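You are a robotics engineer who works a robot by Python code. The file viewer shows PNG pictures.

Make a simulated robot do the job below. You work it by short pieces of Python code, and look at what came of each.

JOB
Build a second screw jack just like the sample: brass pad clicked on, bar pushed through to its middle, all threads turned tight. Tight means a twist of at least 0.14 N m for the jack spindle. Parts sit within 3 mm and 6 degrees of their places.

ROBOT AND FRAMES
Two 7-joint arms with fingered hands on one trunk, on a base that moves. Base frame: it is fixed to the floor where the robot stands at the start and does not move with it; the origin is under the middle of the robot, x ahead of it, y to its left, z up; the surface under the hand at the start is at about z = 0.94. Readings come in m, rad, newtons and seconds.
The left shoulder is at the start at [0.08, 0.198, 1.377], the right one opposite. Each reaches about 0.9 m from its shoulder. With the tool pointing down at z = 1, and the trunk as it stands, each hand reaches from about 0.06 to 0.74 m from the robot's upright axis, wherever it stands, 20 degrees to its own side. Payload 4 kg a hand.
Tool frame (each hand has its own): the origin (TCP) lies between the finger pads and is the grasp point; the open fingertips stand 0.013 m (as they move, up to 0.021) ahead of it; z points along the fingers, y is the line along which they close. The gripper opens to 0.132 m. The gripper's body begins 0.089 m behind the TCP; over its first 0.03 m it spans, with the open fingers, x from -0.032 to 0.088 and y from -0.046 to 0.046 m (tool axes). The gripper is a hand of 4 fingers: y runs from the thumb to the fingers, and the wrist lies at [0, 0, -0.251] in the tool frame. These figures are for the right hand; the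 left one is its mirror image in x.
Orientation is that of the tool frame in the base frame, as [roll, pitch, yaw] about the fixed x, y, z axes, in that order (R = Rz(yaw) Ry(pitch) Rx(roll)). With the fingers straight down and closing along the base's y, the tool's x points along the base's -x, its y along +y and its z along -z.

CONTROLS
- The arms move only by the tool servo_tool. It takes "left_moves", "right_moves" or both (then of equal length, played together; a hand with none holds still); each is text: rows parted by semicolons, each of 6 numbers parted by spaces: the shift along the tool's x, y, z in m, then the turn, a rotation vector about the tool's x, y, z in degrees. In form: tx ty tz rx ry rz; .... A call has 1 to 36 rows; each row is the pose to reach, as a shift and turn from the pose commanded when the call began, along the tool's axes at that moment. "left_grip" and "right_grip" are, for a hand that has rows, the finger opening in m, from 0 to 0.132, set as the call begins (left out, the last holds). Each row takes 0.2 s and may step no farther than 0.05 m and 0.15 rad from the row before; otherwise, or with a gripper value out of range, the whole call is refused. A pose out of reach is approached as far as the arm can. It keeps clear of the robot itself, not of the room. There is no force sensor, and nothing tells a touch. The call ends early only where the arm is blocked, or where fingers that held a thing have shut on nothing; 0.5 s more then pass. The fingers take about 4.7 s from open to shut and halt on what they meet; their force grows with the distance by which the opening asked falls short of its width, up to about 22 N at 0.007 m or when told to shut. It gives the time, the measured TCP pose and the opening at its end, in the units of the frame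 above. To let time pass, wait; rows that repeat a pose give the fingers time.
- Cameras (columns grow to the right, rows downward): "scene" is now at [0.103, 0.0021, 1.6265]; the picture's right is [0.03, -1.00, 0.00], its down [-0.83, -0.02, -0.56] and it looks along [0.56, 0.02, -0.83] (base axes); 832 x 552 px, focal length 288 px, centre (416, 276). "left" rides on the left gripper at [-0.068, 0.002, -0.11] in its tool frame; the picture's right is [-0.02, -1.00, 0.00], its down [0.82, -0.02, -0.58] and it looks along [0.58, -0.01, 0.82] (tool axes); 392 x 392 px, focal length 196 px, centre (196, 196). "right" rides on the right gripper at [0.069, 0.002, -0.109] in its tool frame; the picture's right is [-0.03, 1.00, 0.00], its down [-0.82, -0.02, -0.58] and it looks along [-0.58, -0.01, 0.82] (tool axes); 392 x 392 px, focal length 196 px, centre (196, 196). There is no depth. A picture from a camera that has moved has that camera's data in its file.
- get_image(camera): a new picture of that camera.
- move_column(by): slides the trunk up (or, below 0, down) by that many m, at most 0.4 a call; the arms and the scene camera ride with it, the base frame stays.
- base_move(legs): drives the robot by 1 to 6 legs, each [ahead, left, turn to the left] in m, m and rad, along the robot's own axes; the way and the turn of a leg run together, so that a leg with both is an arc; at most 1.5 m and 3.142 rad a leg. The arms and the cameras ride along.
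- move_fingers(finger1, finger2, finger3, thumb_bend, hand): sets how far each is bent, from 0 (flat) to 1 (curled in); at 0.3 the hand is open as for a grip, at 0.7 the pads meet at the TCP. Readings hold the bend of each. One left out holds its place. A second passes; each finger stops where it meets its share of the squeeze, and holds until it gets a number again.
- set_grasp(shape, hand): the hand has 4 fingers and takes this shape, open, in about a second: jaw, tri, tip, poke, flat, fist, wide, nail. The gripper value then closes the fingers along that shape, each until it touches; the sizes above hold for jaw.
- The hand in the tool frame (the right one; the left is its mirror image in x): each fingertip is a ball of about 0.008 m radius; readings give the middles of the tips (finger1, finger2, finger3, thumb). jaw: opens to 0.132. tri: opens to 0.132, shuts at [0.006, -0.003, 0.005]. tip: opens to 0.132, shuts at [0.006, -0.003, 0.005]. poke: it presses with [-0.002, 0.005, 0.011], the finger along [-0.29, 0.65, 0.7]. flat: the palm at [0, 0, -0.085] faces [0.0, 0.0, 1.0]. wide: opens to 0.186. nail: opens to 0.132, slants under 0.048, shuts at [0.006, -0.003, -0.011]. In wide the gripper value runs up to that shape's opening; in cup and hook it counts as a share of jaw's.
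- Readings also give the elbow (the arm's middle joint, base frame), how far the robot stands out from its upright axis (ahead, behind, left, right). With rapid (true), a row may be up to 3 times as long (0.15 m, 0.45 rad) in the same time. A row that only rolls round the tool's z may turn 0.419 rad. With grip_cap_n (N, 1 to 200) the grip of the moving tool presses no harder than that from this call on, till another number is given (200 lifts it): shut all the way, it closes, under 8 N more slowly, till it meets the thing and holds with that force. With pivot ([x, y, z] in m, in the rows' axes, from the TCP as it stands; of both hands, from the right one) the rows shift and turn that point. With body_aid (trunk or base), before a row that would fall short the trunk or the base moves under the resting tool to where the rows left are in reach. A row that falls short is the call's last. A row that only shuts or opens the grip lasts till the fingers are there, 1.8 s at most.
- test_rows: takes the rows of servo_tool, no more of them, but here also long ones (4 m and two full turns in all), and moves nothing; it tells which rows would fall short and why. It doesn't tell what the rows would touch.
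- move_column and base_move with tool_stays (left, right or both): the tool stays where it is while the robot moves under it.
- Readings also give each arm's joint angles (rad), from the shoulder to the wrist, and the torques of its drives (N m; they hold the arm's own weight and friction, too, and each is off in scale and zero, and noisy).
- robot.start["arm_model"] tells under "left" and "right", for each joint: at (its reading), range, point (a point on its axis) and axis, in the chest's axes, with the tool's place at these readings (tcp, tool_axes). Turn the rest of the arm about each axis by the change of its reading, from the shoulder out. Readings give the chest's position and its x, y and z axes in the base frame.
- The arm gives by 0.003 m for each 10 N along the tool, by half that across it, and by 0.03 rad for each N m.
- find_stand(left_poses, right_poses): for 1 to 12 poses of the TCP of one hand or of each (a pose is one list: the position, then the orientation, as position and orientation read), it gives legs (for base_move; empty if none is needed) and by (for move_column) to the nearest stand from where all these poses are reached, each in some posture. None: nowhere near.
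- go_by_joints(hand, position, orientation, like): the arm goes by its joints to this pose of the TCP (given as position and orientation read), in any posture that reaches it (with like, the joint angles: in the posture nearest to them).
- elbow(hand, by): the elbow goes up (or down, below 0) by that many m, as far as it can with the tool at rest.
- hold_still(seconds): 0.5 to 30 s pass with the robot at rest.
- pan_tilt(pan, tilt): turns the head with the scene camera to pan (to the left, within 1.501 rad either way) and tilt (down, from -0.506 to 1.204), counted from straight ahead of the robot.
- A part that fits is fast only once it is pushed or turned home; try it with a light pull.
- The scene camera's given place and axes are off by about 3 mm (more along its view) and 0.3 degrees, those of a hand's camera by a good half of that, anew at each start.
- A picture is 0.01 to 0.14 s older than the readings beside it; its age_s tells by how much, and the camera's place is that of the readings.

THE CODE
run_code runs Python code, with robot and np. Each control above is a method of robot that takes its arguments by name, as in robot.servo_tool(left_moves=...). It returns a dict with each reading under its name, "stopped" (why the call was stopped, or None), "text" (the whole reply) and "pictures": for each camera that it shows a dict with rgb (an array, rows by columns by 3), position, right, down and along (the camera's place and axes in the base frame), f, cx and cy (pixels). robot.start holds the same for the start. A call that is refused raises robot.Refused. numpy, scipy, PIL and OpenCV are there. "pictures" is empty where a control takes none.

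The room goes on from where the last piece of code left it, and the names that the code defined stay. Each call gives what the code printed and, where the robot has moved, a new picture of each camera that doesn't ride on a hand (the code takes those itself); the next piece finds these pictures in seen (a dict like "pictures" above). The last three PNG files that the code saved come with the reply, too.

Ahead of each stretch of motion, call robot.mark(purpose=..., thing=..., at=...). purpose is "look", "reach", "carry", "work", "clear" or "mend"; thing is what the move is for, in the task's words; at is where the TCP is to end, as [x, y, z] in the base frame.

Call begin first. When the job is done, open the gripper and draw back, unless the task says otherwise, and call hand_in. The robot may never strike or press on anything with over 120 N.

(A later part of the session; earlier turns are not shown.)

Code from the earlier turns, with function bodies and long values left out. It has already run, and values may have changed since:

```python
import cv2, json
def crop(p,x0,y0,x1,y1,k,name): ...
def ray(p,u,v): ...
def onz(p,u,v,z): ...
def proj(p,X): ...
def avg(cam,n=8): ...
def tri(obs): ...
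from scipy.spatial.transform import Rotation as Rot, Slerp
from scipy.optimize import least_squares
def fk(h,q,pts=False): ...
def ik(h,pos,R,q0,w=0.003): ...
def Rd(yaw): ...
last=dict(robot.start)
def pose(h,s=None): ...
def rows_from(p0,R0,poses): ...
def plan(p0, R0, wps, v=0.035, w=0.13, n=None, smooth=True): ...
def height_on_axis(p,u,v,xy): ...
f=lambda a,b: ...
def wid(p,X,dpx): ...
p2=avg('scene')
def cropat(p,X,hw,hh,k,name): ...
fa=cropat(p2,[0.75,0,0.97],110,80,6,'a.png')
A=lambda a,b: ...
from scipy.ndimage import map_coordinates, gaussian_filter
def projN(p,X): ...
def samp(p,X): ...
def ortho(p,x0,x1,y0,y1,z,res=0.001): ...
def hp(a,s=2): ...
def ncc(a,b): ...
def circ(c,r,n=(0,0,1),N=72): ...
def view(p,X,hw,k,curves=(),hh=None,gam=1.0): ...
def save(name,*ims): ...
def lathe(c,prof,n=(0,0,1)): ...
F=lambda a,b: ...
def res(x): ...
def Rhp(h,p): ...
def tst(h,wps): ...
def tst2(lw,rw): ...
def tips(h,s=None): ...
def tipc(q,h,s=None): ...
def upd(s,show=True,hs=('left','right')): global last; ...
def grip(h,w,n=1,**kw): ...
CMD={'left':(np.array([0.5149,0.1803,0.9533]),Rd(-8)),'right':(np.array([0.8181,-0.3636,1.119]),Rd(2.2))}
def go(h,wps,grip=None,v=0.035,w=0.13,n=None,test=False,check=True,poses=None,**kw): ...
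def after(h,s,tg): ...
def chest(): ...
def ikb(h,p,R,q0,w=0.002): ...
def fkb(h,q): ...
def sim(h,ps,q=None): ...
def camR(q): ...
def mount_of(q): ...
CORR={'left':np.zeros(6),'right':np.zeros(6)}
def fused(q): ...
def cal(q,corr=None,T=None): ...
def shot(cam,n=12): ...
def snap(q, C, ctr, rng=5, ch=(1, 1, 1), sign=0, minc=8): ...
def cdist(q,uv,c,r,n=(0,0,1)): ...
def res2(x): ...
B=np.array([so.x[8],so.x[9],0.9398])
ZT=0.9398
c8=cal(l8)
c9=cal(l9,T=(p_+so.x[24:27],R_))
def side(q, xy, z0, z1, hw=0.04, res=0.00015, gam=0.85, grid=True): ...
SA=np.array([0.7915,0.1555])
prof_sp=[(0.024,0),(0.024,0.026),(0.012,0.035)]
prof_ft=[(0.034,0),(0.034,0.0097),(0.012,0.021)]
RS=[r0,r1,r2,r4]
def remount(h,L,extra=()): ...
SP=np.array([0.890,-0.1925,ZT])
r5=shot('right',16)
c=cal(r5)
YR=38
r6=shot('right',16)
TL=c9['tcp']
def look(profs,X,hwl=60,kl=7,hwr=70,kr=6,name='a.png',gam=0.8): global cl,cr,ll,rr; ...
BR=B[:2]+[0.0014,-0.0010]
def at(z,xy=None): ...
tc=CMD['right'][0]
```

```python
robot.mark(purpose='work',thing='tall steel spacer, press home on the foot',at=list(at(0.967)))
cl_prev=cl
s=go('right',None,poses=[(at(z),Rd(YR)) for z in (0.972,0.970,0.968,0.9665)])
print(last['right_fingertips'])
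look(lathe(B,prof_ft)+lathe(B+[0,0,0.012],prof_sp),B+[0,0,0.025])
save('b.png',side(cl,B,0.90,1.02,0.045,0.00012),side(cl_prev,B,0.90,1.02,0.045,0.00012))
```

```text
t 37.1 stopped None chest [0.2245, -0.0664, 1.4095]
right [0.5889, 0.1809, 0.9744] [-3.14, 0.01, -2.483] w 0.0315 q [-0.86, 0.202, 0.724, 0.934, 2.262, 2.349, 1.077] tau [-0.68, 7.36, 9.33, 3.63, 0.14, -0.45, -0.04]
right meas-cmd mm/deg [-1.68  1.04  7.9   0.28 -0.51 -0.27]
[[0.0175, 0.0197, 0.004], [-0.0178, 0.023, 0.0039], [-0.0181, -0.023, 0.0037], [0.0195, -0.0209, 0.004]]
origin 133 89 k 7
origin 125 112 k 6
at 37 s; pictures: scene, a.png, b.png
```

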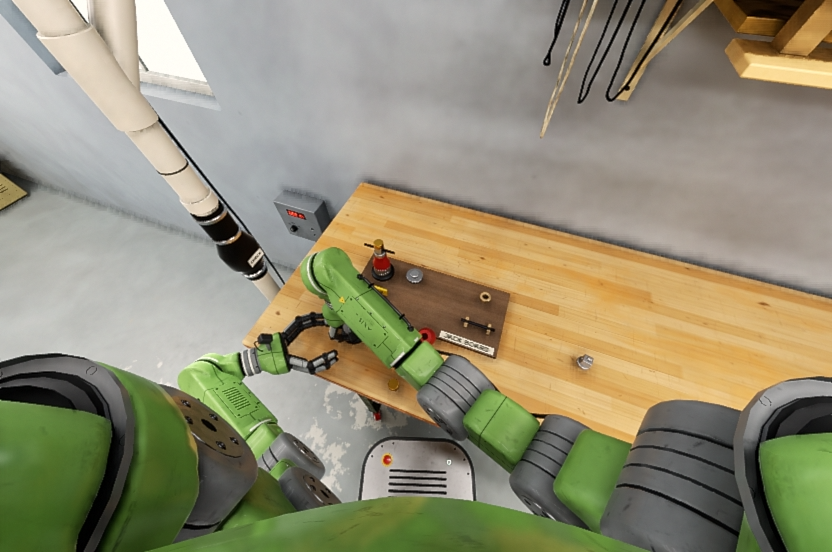

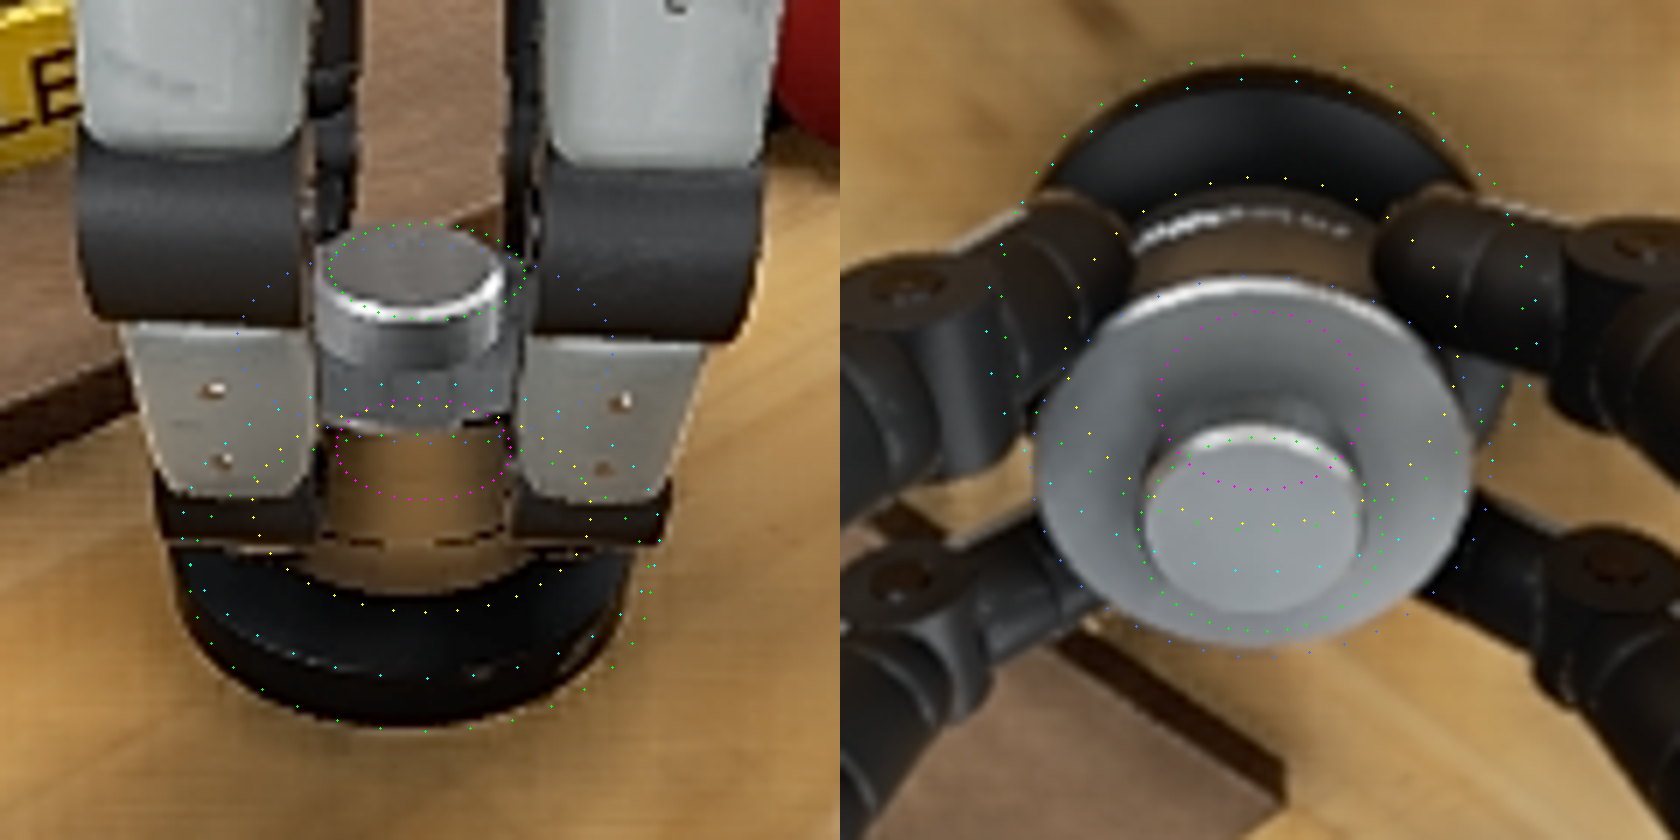

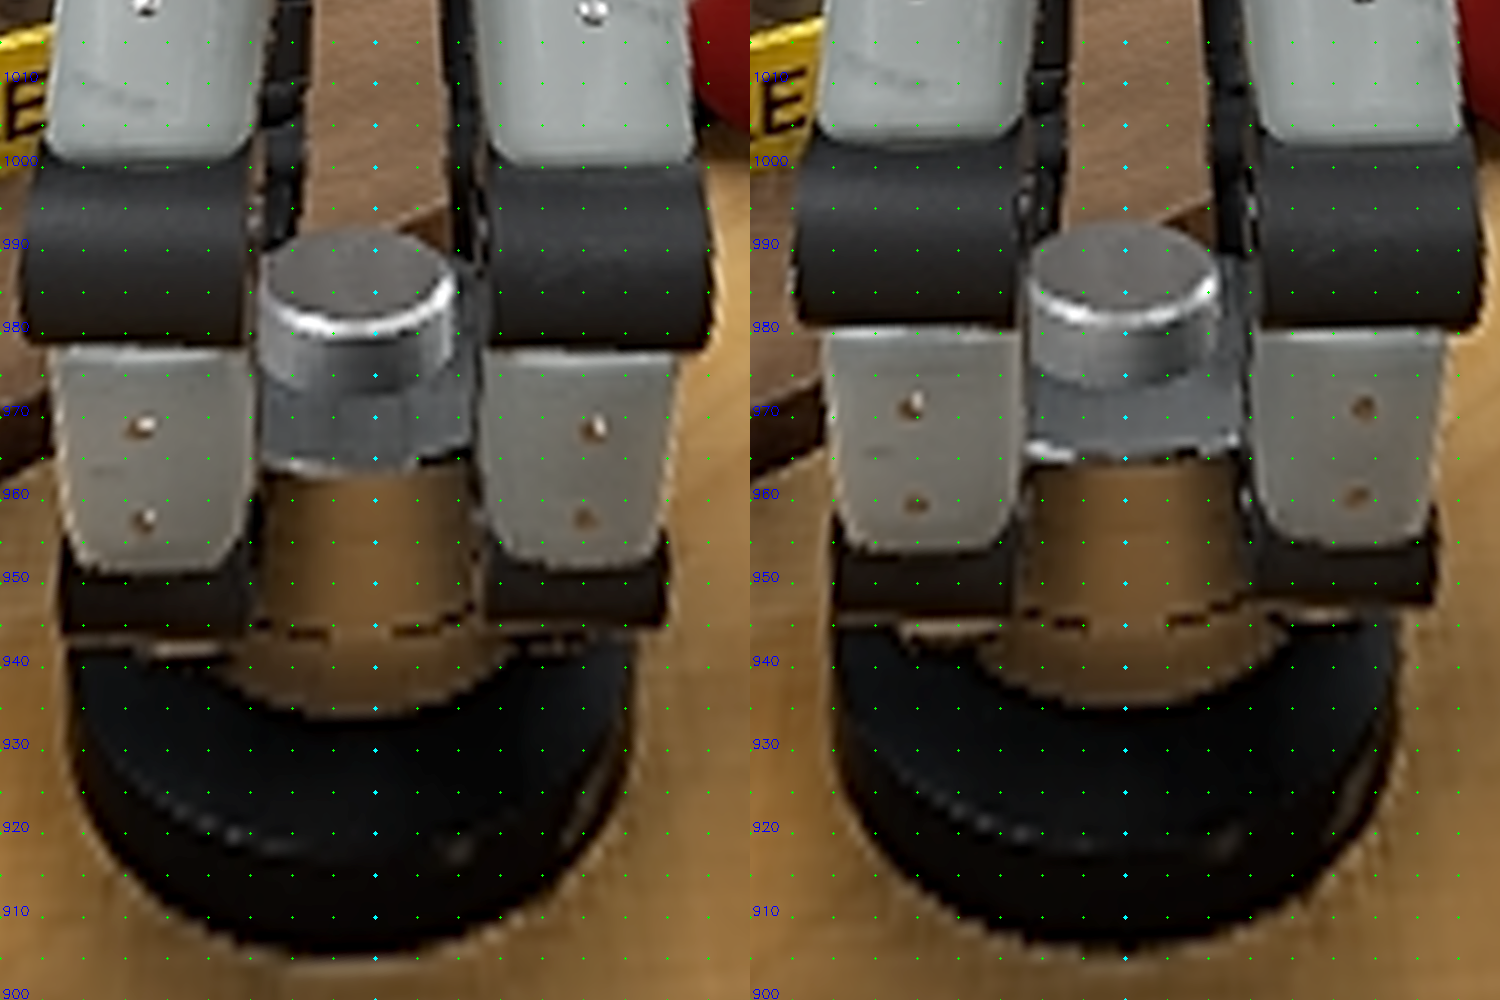

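```python
robot.mark(purpose='work',thing='tall steel spacer, light pull to check the fit',at=list(at(0.979)))
cl_prev=cl
s=go('right',None,poses=[(at(z),Rd(YR)) for z in (0.972,0.976,0.979)])
look(lathe(B,prof_ft)+lathe(B+[0,0,0.014],prof_sp),B+[0,0,0.025])
save('b.png',side(cl,B,0.90,1.02,0.045,0.00012),side(cl_prev,B,0.90,1.02,0.045,0.00012))
```

```text
t 38.2 stopped None chest [0.2264, -0.0639, 1.4081]
right [0.5891, 0.181, 0.9799] [-3.141, 0.005, -2.482] w 0.0314 q [-0.86, 0.195, 0.747, 0.932, 2.244, 2.379, 1.054] tau [-0.08, 12.59, 15.83, 6.94, -0.05, -0.04, 0.03]
right meas-cmd mm/deg [-1.48  1.14  0.9   0.15 -0.25 -0.21]
origin 133 89 k 7
origin 125 105 k 6
at 38 s; pictures: scene, a.png, b.png
```

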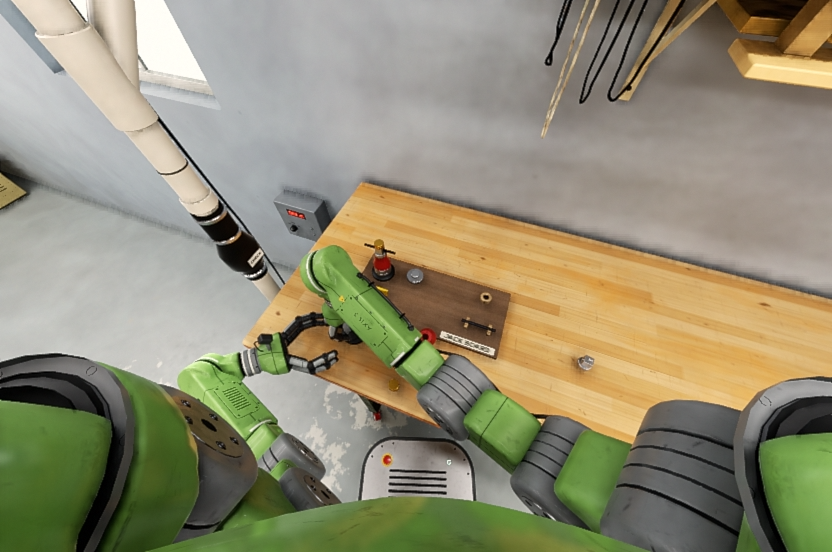

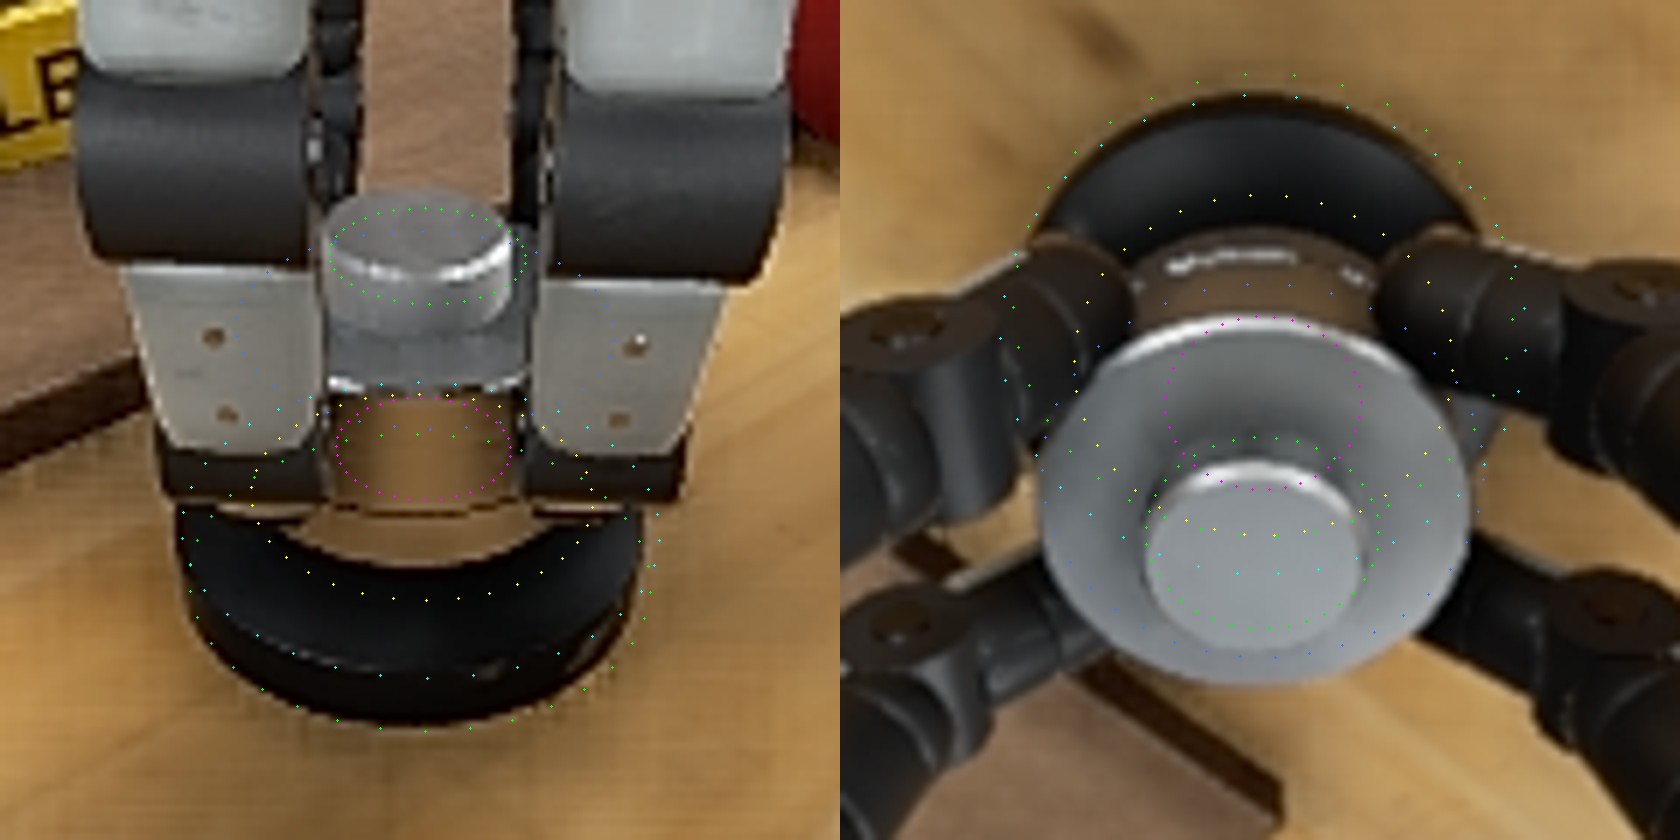

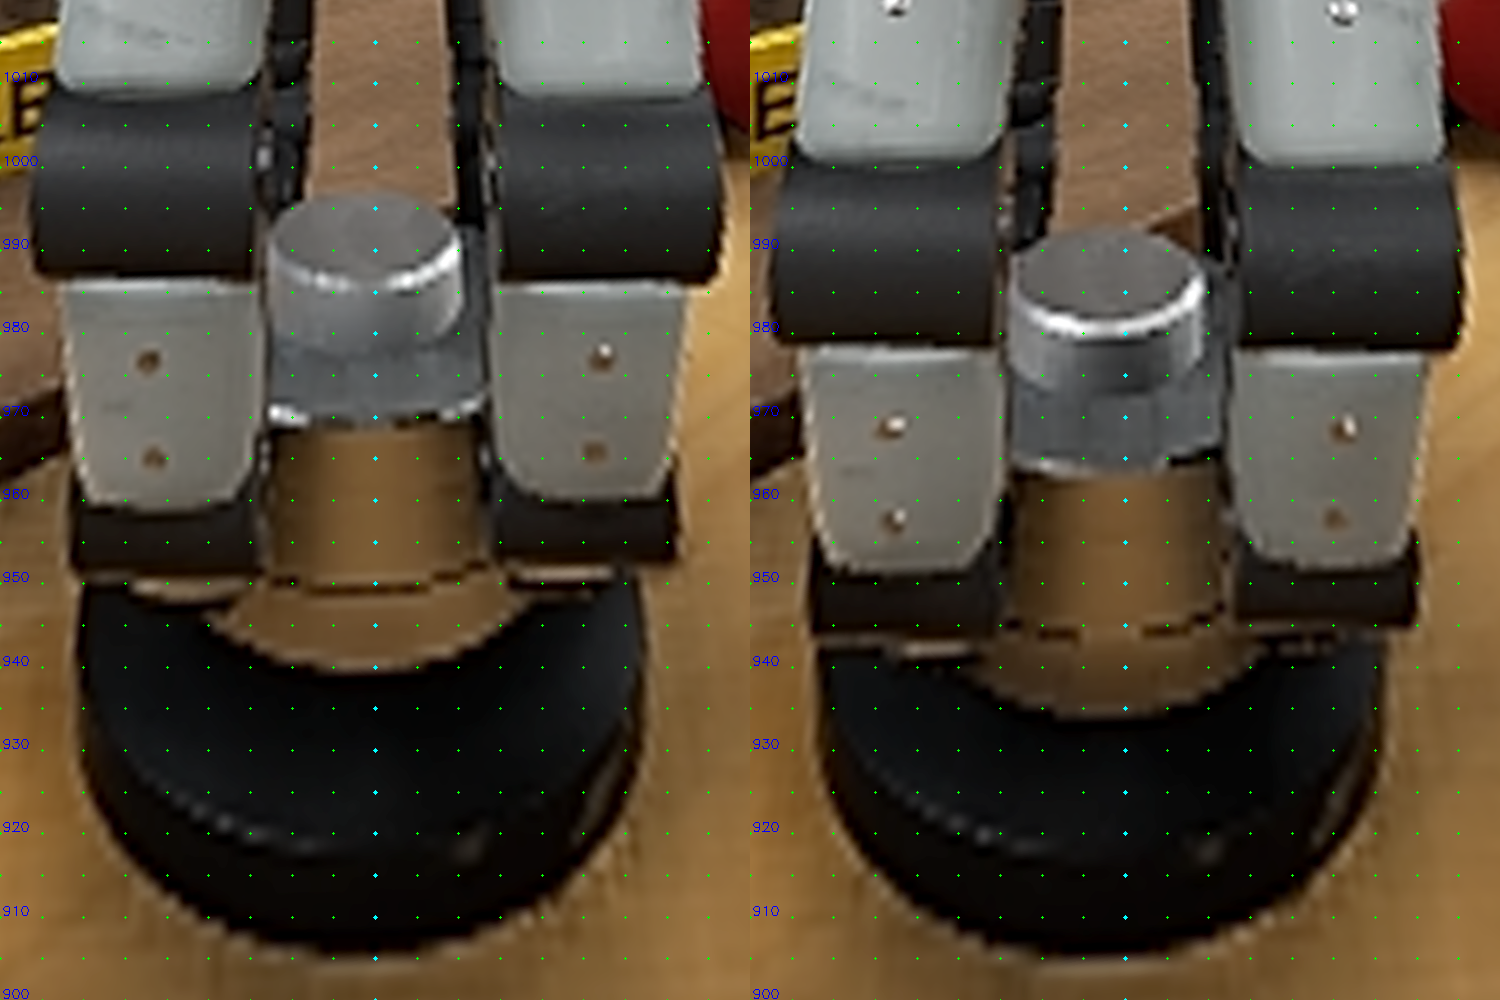

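```python
save('b.png',side(c8,SA,0.915,1.0,0.04,0.0001,gam=0.5),side(cl_prev,B,0.895,0.98,0.04,0.0001,gam=0.5))
save('a.png',side(c9,B,0.895,0.98,0.04,0.0001,gam=0.5),side(c8,[0.7925,0.060],0.925,0.99,0.04,0.0001,gam=0.8))
```

```text
at 38 s; pictures: b.png, a.png
```

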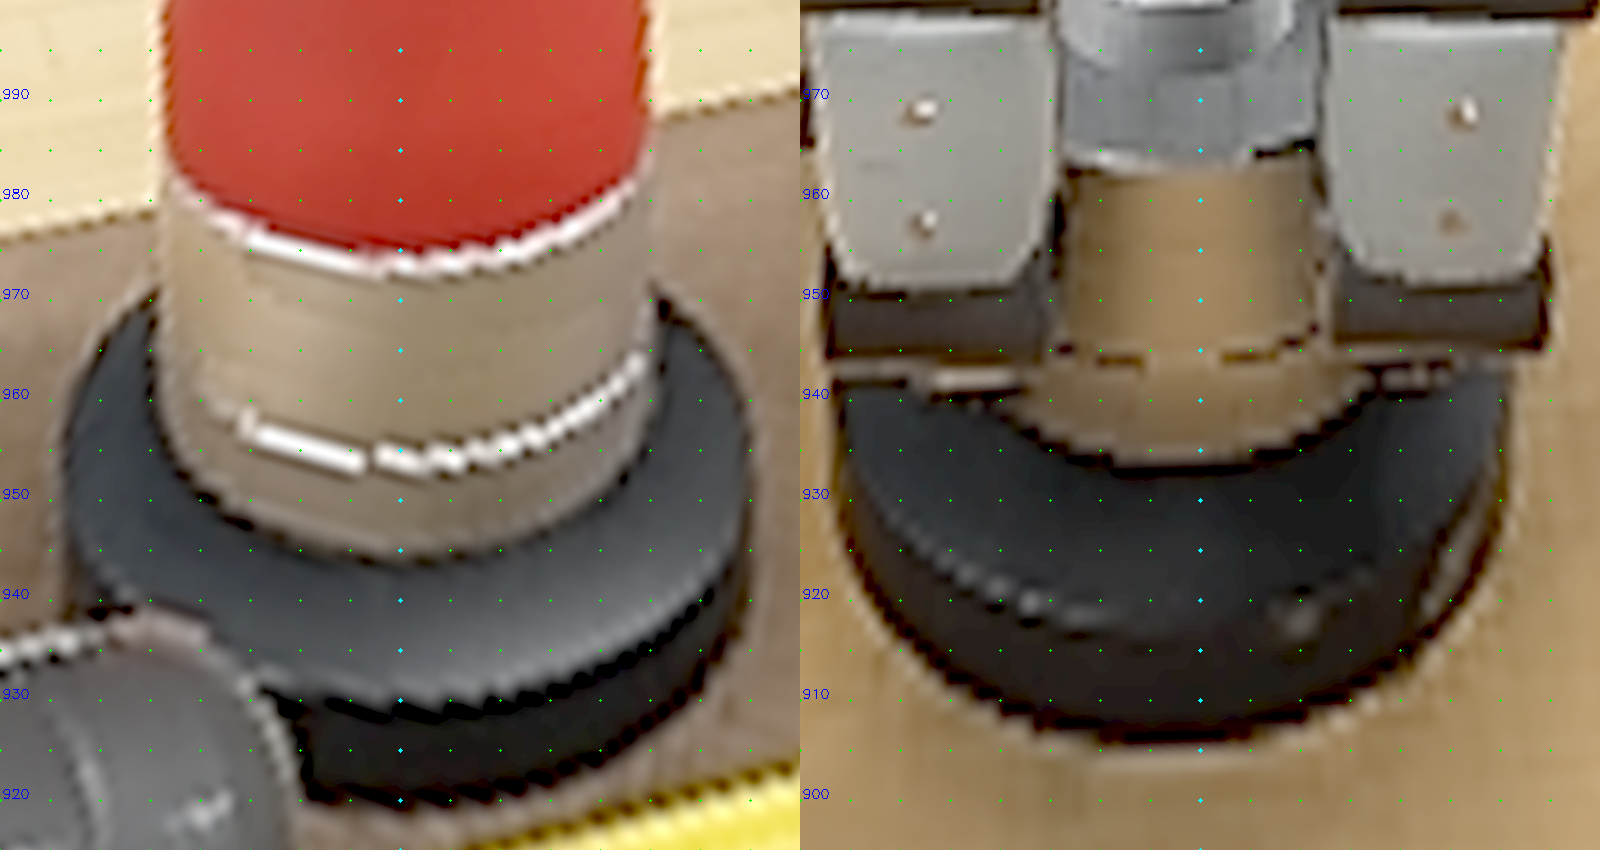

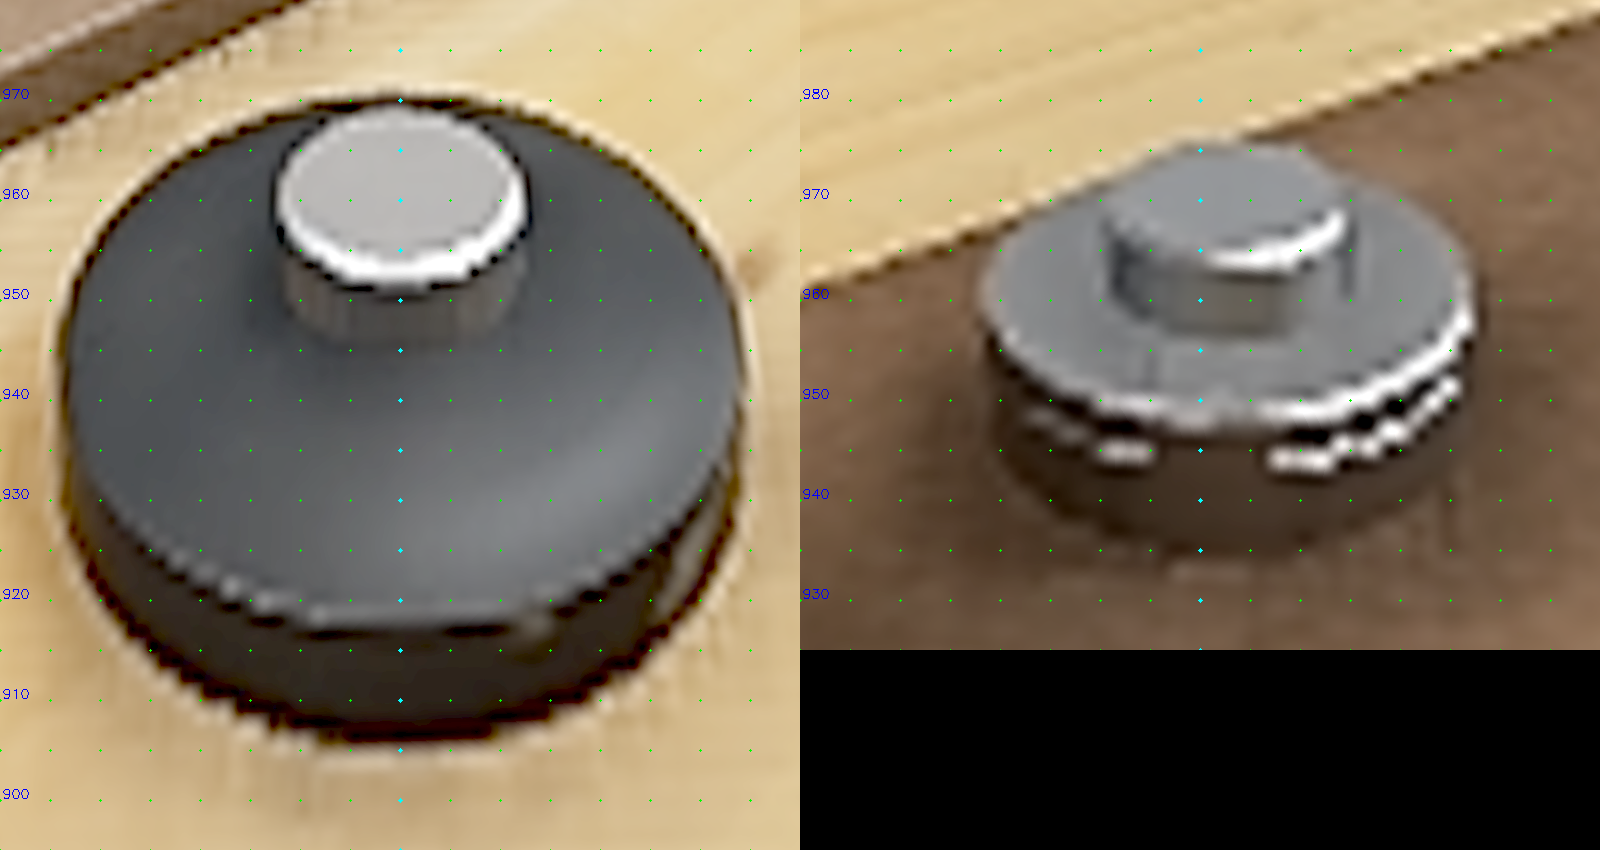

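```python
robot.mark(purpose='carry',thing='tall steel spacer',at=list(at(0.971)))
s=go('right',None,poses=[(at(z),Rd(YR)) for z in (0.976,0.973,0.971)])
# fit red body
def sidept(q,xy,a,b,z1,hw,res):
    d=np.array(xy[:2])-q['position'][:2]; d/=np.linalg.norm(d); e=np.array([d[1],-d[0],0])
    return np.array([xy[0],xy[1],z1-b*res])+(a*res-hw)*e
h9=proj(c9,sidept(c9,[0.612,-0.007],538,252,1.02,0.05,0.00012)); h8=proj(c8,sidept(c8,[0.612,-0.007],1389-834,246,1.02,0.05,0.00012))
print(tri([(c9,*h9),(c8,*h8),fa(618,768)]))
prof_rd=[(0.024,0),(0.024,0.014),(0.017,0.032),(0.017,0.05),(0.0087,0.05)]
def redmask(q):
    a=q['rgb'].astype(float); r=a[...,0]/(a[...,1]+a[...,2]+a[...,0]+1); g=(a[...,1]-a[...,2])/(a[...,0]+1)
    return ((r>0.42)&(g<0.11)&(a[...,0]-a[...,1]>45))|((r>0.62)&(g<0.2)&(a[...,0]>35))
def render(q,top,n,box,k=6):
    x0,y0,w=box; im=np.zeros((w*k,w*k),np.uint8); n=np.array(n)/np.linalg.norm(n)
    cs=[(projN(q,c)-[x0,y0])*k-0.5 for c in lathe(np.array(top)-0.05*n,prof_rd[:4],n)]
    for a,b in zip(cs[:-1],cs[1:]):
        cv2.fillConvexPoly(im,cv2.convexHull((np.vstack([a,b])*16).astype(np.int32)),255,cv2.LINE_8,4)
    return cv2.resize(im,(w,w),interpolation=cv2.INTER_AREA)/255.
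from scipy.optimize import minimize
def fitred(qs,x0):
    D=[]
    for q in qs:
        u,v=proj(q,np.array(x0[:3])-0.03*np.array([x0[3],x0[4],1])); w=90; a=int(np.clip(u-45,0,q['rgb'].shape[1]-w));b=int(np.clip(v-45,0,q['rgb'].shape[0]-w))
        D.append((q,(a,b,w),redmask(q)[b:b+w,a:a+w].astype(float)))
    sc=np.array([.001,.001,.001,.02,.02])
    f=lambda y:sum(((render(q,(x0+y*sc)[:3],[*(x0+y*sc)[3:],1],bx)-m)**2).sum() for q,bx,m in D)
    r=minimize(f,np.zeros(5),method='Nelder-Mead',options=dict(initial_simplex=np.vstack([np.zeros(5),2*np.eye(5)]),maxiter=500))
    return x0+r.x*sc,r.fun
xr,e=fitred([c8,c9],np.array([0.599,-0.007,0.991,-0.33,0.05])); print(xr.round(4),e)
nR=np.array([xr[3],xr[4],1]);nR/=np.linalg.norm(nR); print(np.degrees(np.arccos(nR[2])))
cv=[k[::2] for k in lathe(xr[:3]-0.05*nR,prof_rd,nR)]
save('a.png',view(c9,xr[:3]-0.025*nR,35,8,cv)[0],view(c8,xr[:3]-0.025*nR,35,8,cv)[0],view(p2,xr[:3]-0.025*nR,20,14,cv)[0])
```

```text
t 39.3 stopped None chest [0.2247, -0.0654, 1.4087]
right [0.5897, 0.1814, 0.9742] [-3.138, 0.008, -2.482] w 0.0315 q [-0.86, 0.202, 0.726, 0.934, 2.258, 2.358, 1.07] tau [0.14, 10.14, 12.66, 5.24, -0.11, -0.27, -0.11]
right meas-cmd mm/deg [-0.88  1.54  3.2   0.12 -0.49 -0.21]
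(array([ 0.59714965, -0.00867163,  0.99092226]), [0.0003, 0.0017, 0.0018])
[ 0.5963 -0.0064  0.991  -0.4095  0.1319] 303.4183467896963
23.277759723874325
origin 229 53 k 8
origin 282 82 k 8
origin 404 319 k 14
at 39 s; pictures: scene, a.png
```

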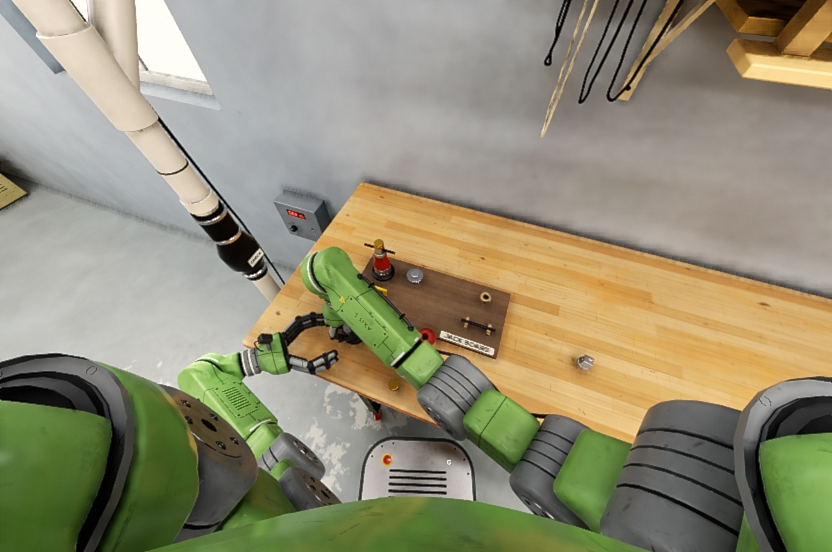

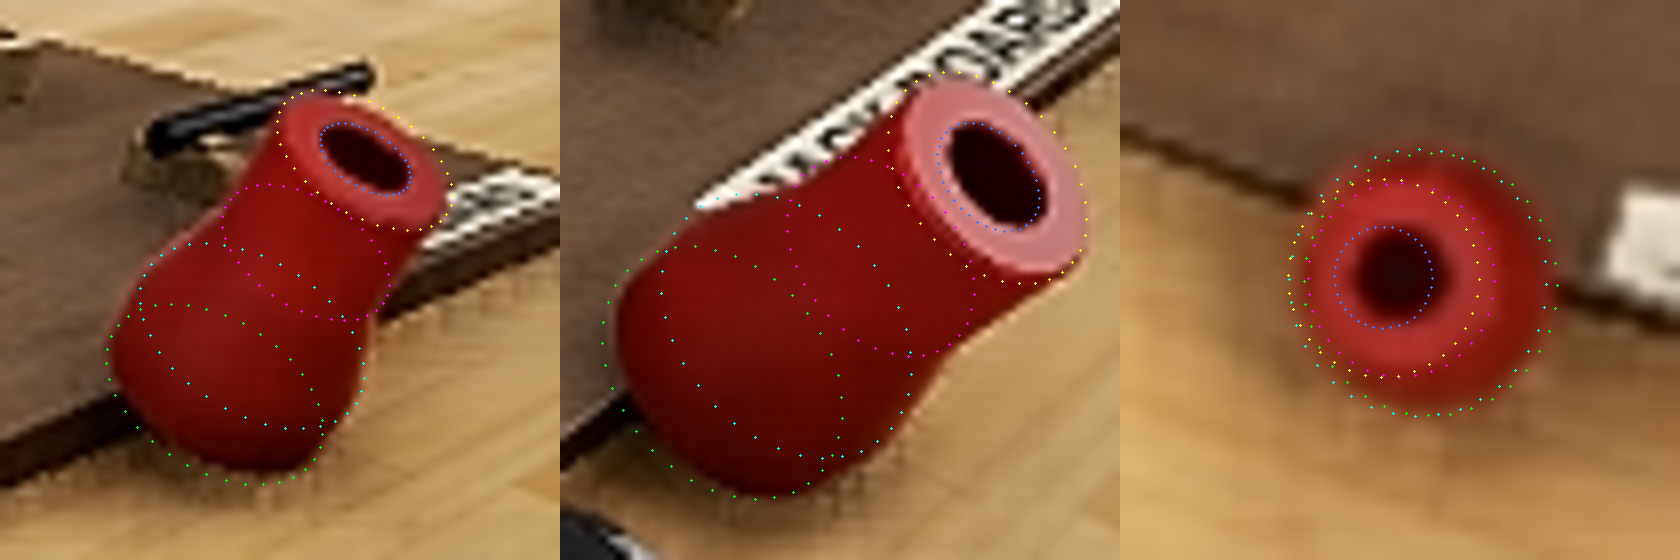

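```python
def tilt(n):
    n=np.array(n,float)/np.linalg.norm(n); a=np.cross([0,0,1],n); s_=np.linalg.norm(a)
    return Rot.from_rotvec(a/max(s_,1e-9)*np.arcsin(s_)).as_matrix()
th=np.radians(21.5); nR=np.array([-0.99*np.sin(th),0.143*np.sin(th),np.cos(th)]); nR/=np.linalg.norm(nR)
TOP=np.array([0.5965,-0.007,0.9915]); RR=tilt(nR)@Rd(30)
wr=[(at(1.005),Rd(YR)),([0.588,0.12,1.035],tilt(nR+[0,0,2])@Rd(35)),(TOP+0.045*nR+[0,0.02,0],RR),(TOP+0.028*nR,RR)]
r=go('right',wr,test=True)
if 'fall short' not in r['text']:
    robot.mark(purpose='clear',thing='tall steel spacer',at=list(at(1.005)))
    grip('right',0.048)
    robot.mark(purpose='reach',thing='red jack body',at=list(TOP-0.003*nR))
    s=go('right',wr,v=0.024)
    RS.append(shot('right',2))
    prof_rd=[(0.024,0),(0.024,0.013),(0.017,0.030),(0.017,0.048),(0.0085,0.048)]
    look(lathe(TOP-0.048*nR,prof_rd,nR),TOP-0.02*nR,50,8,60,7)
    save('b.png',side(cl,B,0.90,1.02,0.045,0.00012))
```

```text
every row is in reach
right fingertips at the last pose, as now bent (base frame): [[0.563, 0.003, 1.004], [0.591, 0.024, 1.013], [0.612, -0.016, 1.024], [0.581, -0.032, 1.012]]
t 40.5 stopped None chest [0.2262, -0.0645, 1.4096]
right [0.5909, 0.1791, 0.9701] [-3.14, 0.005, -2.483] w 0.0503 q [-0.859, 0.199, 0.721, 0.939, 2.264, 2.349, 1.073] tau [-0.05, 10.54, 14.42, 6.57, -0.01, 0.01, 0.01]
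[[0.0182, 0.0319, 0.0042], [-0.0178, 0.0317, 0.0046], [-0.0184, -0.0321, 0.0053], [0.0193, -0.0316, 0.0045]] [0.55, 0.56, 0.55, 0.54]
t 43.7 stopped None chest [0.2251, -0.0652, 1.4115]
right [0.5868, -0.0065, 1.018] [-2.9, 0.294, -2.586] w 0.0497 q [-0.841, -0.628, 1.103, 1.578, 1.866, 2.402, 1.019] tau [-0.16, 3.47, 12.49, 6.08, -0.38, -0.41, -0.01]
right meas-cmd mm/deg [ 0.46 -0.97  0.45 -0.06 -0.16 -0.23]
origin 216 35 k 8
origin 134 96 k 7
at 44 s; pictures: scene, a.png, b.png
```

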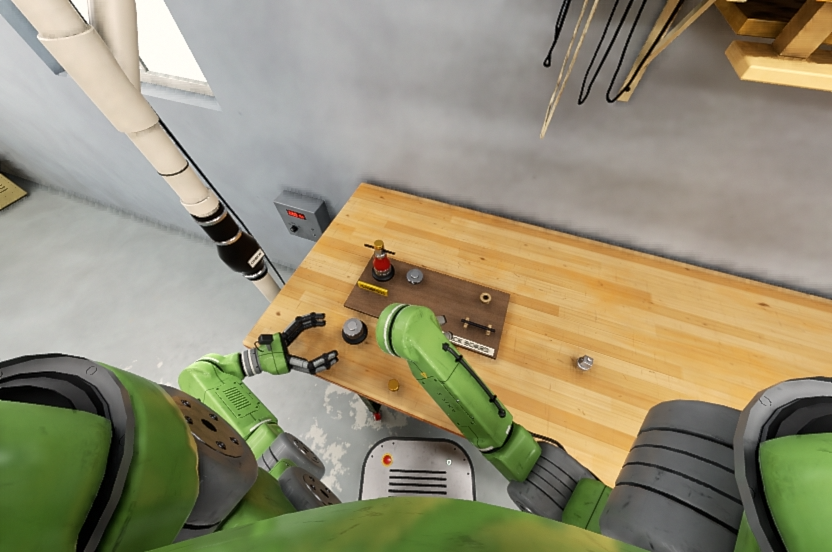

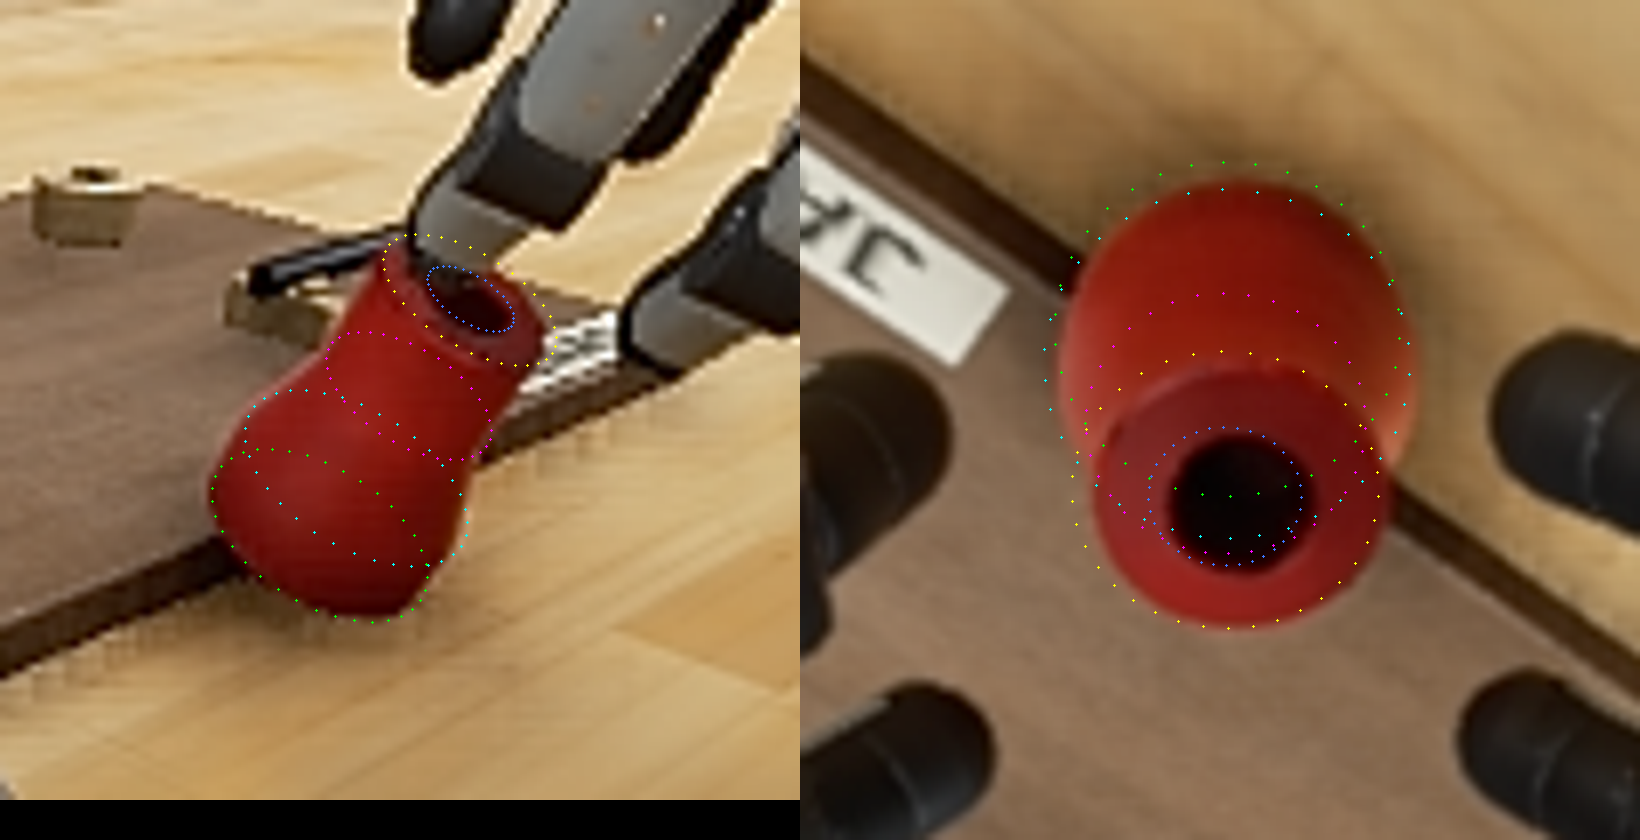

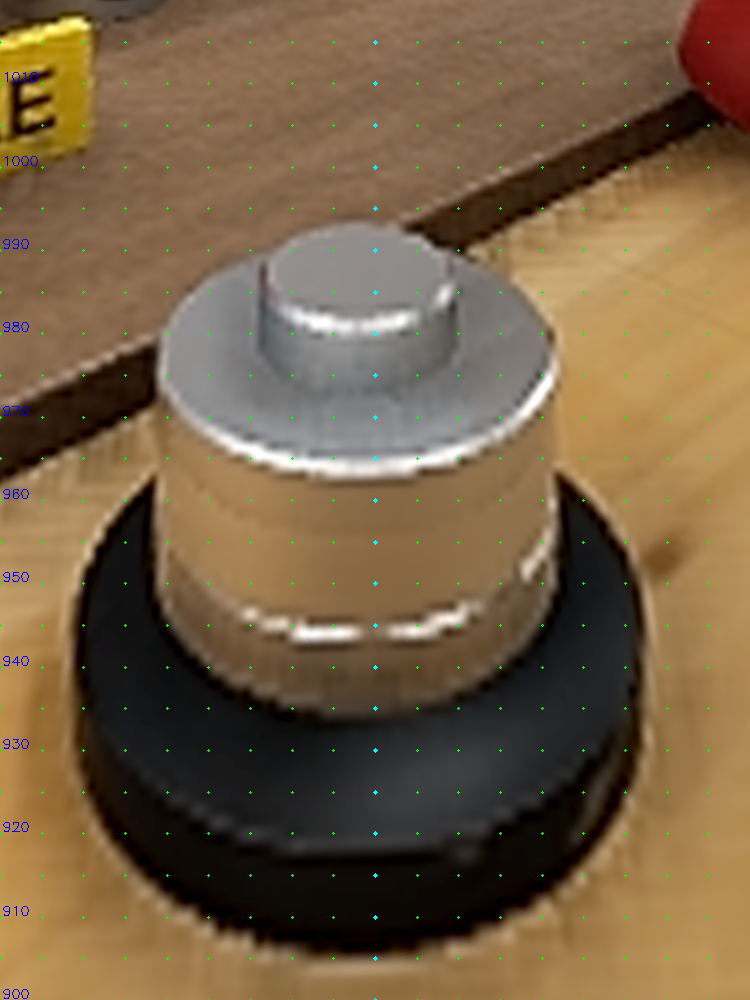

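```python
CORR['right']=np.array([0.0035,0.0015,-0.0024,0,0,0]); remount('right',RS,[[0.069,0.002,-0.109]])
r7=rr; l12=ll; c12=cl; cr=cal(r7)
def chroma(q):
    a=q['rgb'].astype(float); return (a[...,0]-a[...,1])/(a[...,0]+a[...,1]+12)
def outline(q,top,n):
    n=np.array(n)/np.linalg.norm(n); k=8
    cs=[projN(q,c) for c in lathe(np.array(top)-0.048*n,[(0.0232,0),(0.024,0.001),(0.024,0.013),(0.017,0.030),(0.017,0.047),(0.0162,0.048)],n)]
    return [cv2.convexHull(np.vstack([a,b]).astype(np.float32)) for a,b in zip(cs[:-1],cs[1:])]
def sd(hulls,pts): return np.array([max(cv2.pointPolygonTest(h,(float(p[0]),float(p[1])),True) for h in hulls) for p in pts])
def sil(q,top,n,rng=4,minc=0.07):
    H=outline(q,top,n); g=chroma(q); ctr=proj(q,np.array(top)-0.027*np.array(n)); out=[]
    for a in np.linspace(0,2*np.pi,90,endpoint=False):
        d=np.array([np.cos(a),np.sin(a)]); rs=np.arange(2,70,1.0); ins=sd(H,ctr+np.outer(rs,d))>0; r0=rs[ins].max()
        t=np.arange(r0-rng,r0+rng,0.1); P=ctr+np.outer(t,d)-0.5
        v=-gaussian_filter(map_coordinates(g,[P[:,1],P[:,0]],order=1),5,order=1)*10; i=np.argmax(v)
        if v[i]>minc and 3<i<len(t)-4: out.append(ctr+t[i]*d)
    return np.array(out)
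S=[(q,sil(q,TOP,nR),snap(q,circ(TOP,0.0083,nR),TOP,3.5,ch=(1,0,0),sign=1,minc=15)) for q in (cr,c8,c9)]
def res3(x):
    n=np.array([x[3],x[4],1]); out=[]
    for j,(q,pts,hl) in enumerate(S):
        top=x[:3]+(x[6+3*(j-1):9+3*(j-1)] if j else 0)
        out+=list(sd(outline(q,top,n),pts)/0.6)+list(cdist(q,hl,top,x[5],n)/0.0006)
    return out+list(x[6:]/0.0012)
so3=least_squares(res3,np.r_[TOP,nR[:2]/nR[2],0.0083,np.zeros(6)+1e-4],loss='soft_l1',x_scale=[.001]*3+[.02]*2+[.001]*7,jac=lambda x:np.array([(np.array(res3(x+d))-np.array(res3(x-d)))/(2*np.abs(d).sum()) for d in np.diag([1e-4]*3+[3e-3]*2+[1e-4]*7)]).T,max_nfev=20)
x=so3.x; print(x.round(4)); n2=np.array([x[3],x[4],1]);n2/=np.linalg.norm(n2); print(np.degrees(np.arccos(n2[2])),np.degrees(np.arctan2(n2[1],-n2[0])))
p_,R_=cr['tcp']; print('top in tool',R_.T@(x[:3]-p_),'axis in tool',R_.T@n2)
im,f_=view(cr,TOP-0.02*nR,50,10,[k[::2] for k in lathe(x[:3]-0.048*n2,prof_rd,n2)])
save('a.png',im)
```

```text
[[ 0.0688  0.0012 -0.1082]
 [ 0.0666  0.0007 -0.1086]
 [ 0.0679  0.0021 -0.111 ]
 [ 0.0678  0.0008 -0.1086]
 [ 0.0686  0.0004 -0.1089]
 [ 0.0686  0.002  -0.1094]
 [ 0.0687  0.0014 -0.1093]]
[ 5.969e-01 -5.800e-03  9.903e-01 -4.032e-01  5.660e-02  8.500e-03
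 -1.400e-03 -2.000e-03  6.000e-04  3.000e-04 -3.100e-03  2.000e-04]
22.154666421633813 7.9887563677889775
top in tool [-0.00068     0.00166434  0.02935133] axis in tool [ 0.00922185  0.00439791 -0.99994781]
origin 145 107 k 10
at 44 s; pictures: a.png
```

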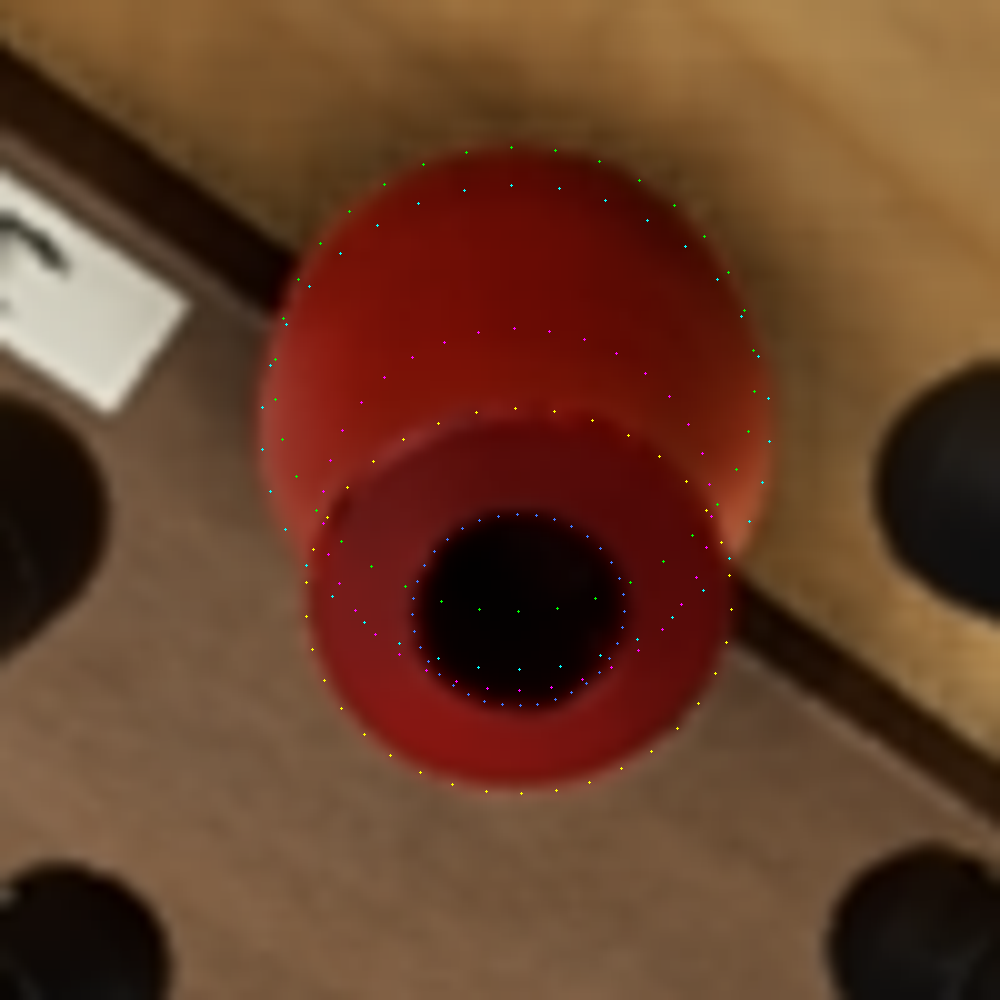

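```python
p_,R_=CMD['right']; R2=R_@Rot.from_rotvec([0.0044,-0.0092,0]).as_matrix()
G=p_+R_@np.array([-0.0007,0.0017,0.0344])
s=go('right',[(G-0.018*R2[:,2],R2),(G,R2)],grip=0.028,v=0.011)
s=grip('right',0.0)
look(lathe(G+0.043*R2[:,2],prof_rd,-R2[:,2]),TOP-0.02*nR,50,8,60,7)
```

```text
t 45.3 stopped None chest [0.2252, -0.0652, 1.4115]
right [0.5982, -0.0057, 0.9844] [-2.896, 0.301, -2.586] w 0.0277 q [-0.813, -0.564, 0.963, 1.585, 1.969, 2.262, 1.114] tau [-0.02, 2.91, 11.93, 6.49, -0.45, -0.28, -0.09]
right meas-cmd mm/deg [-0.41 -0.18 -0.96 -0.07 -0.04 -0.35]
t 46.8 stopped None chest [0.2251, -0.065, 1.4115]
right [0.5978, -0.0056, 0.9842] [-2.898, 0.3, -2.584] w 0.01 q [-0.813, -0.564, 0.962, 1.587, 1.97, 2.26, 1.115] tau [0.15, 3.51, 12.21, 6.88, -0.79, -0.65, 0.01]
[[0.0185, 0.0101, 0.0032], [-0.0179, 0.0128, 0.0046], [-0.0184, -0.0157, 0.0059], [0.0197, -0.0068, 0.0038]] [0.69, 0.67, 0.65, 0.68]
origin 216 35 k 8
origin 131 117 k 7
at 47 s; pictures: scene, a.png
```

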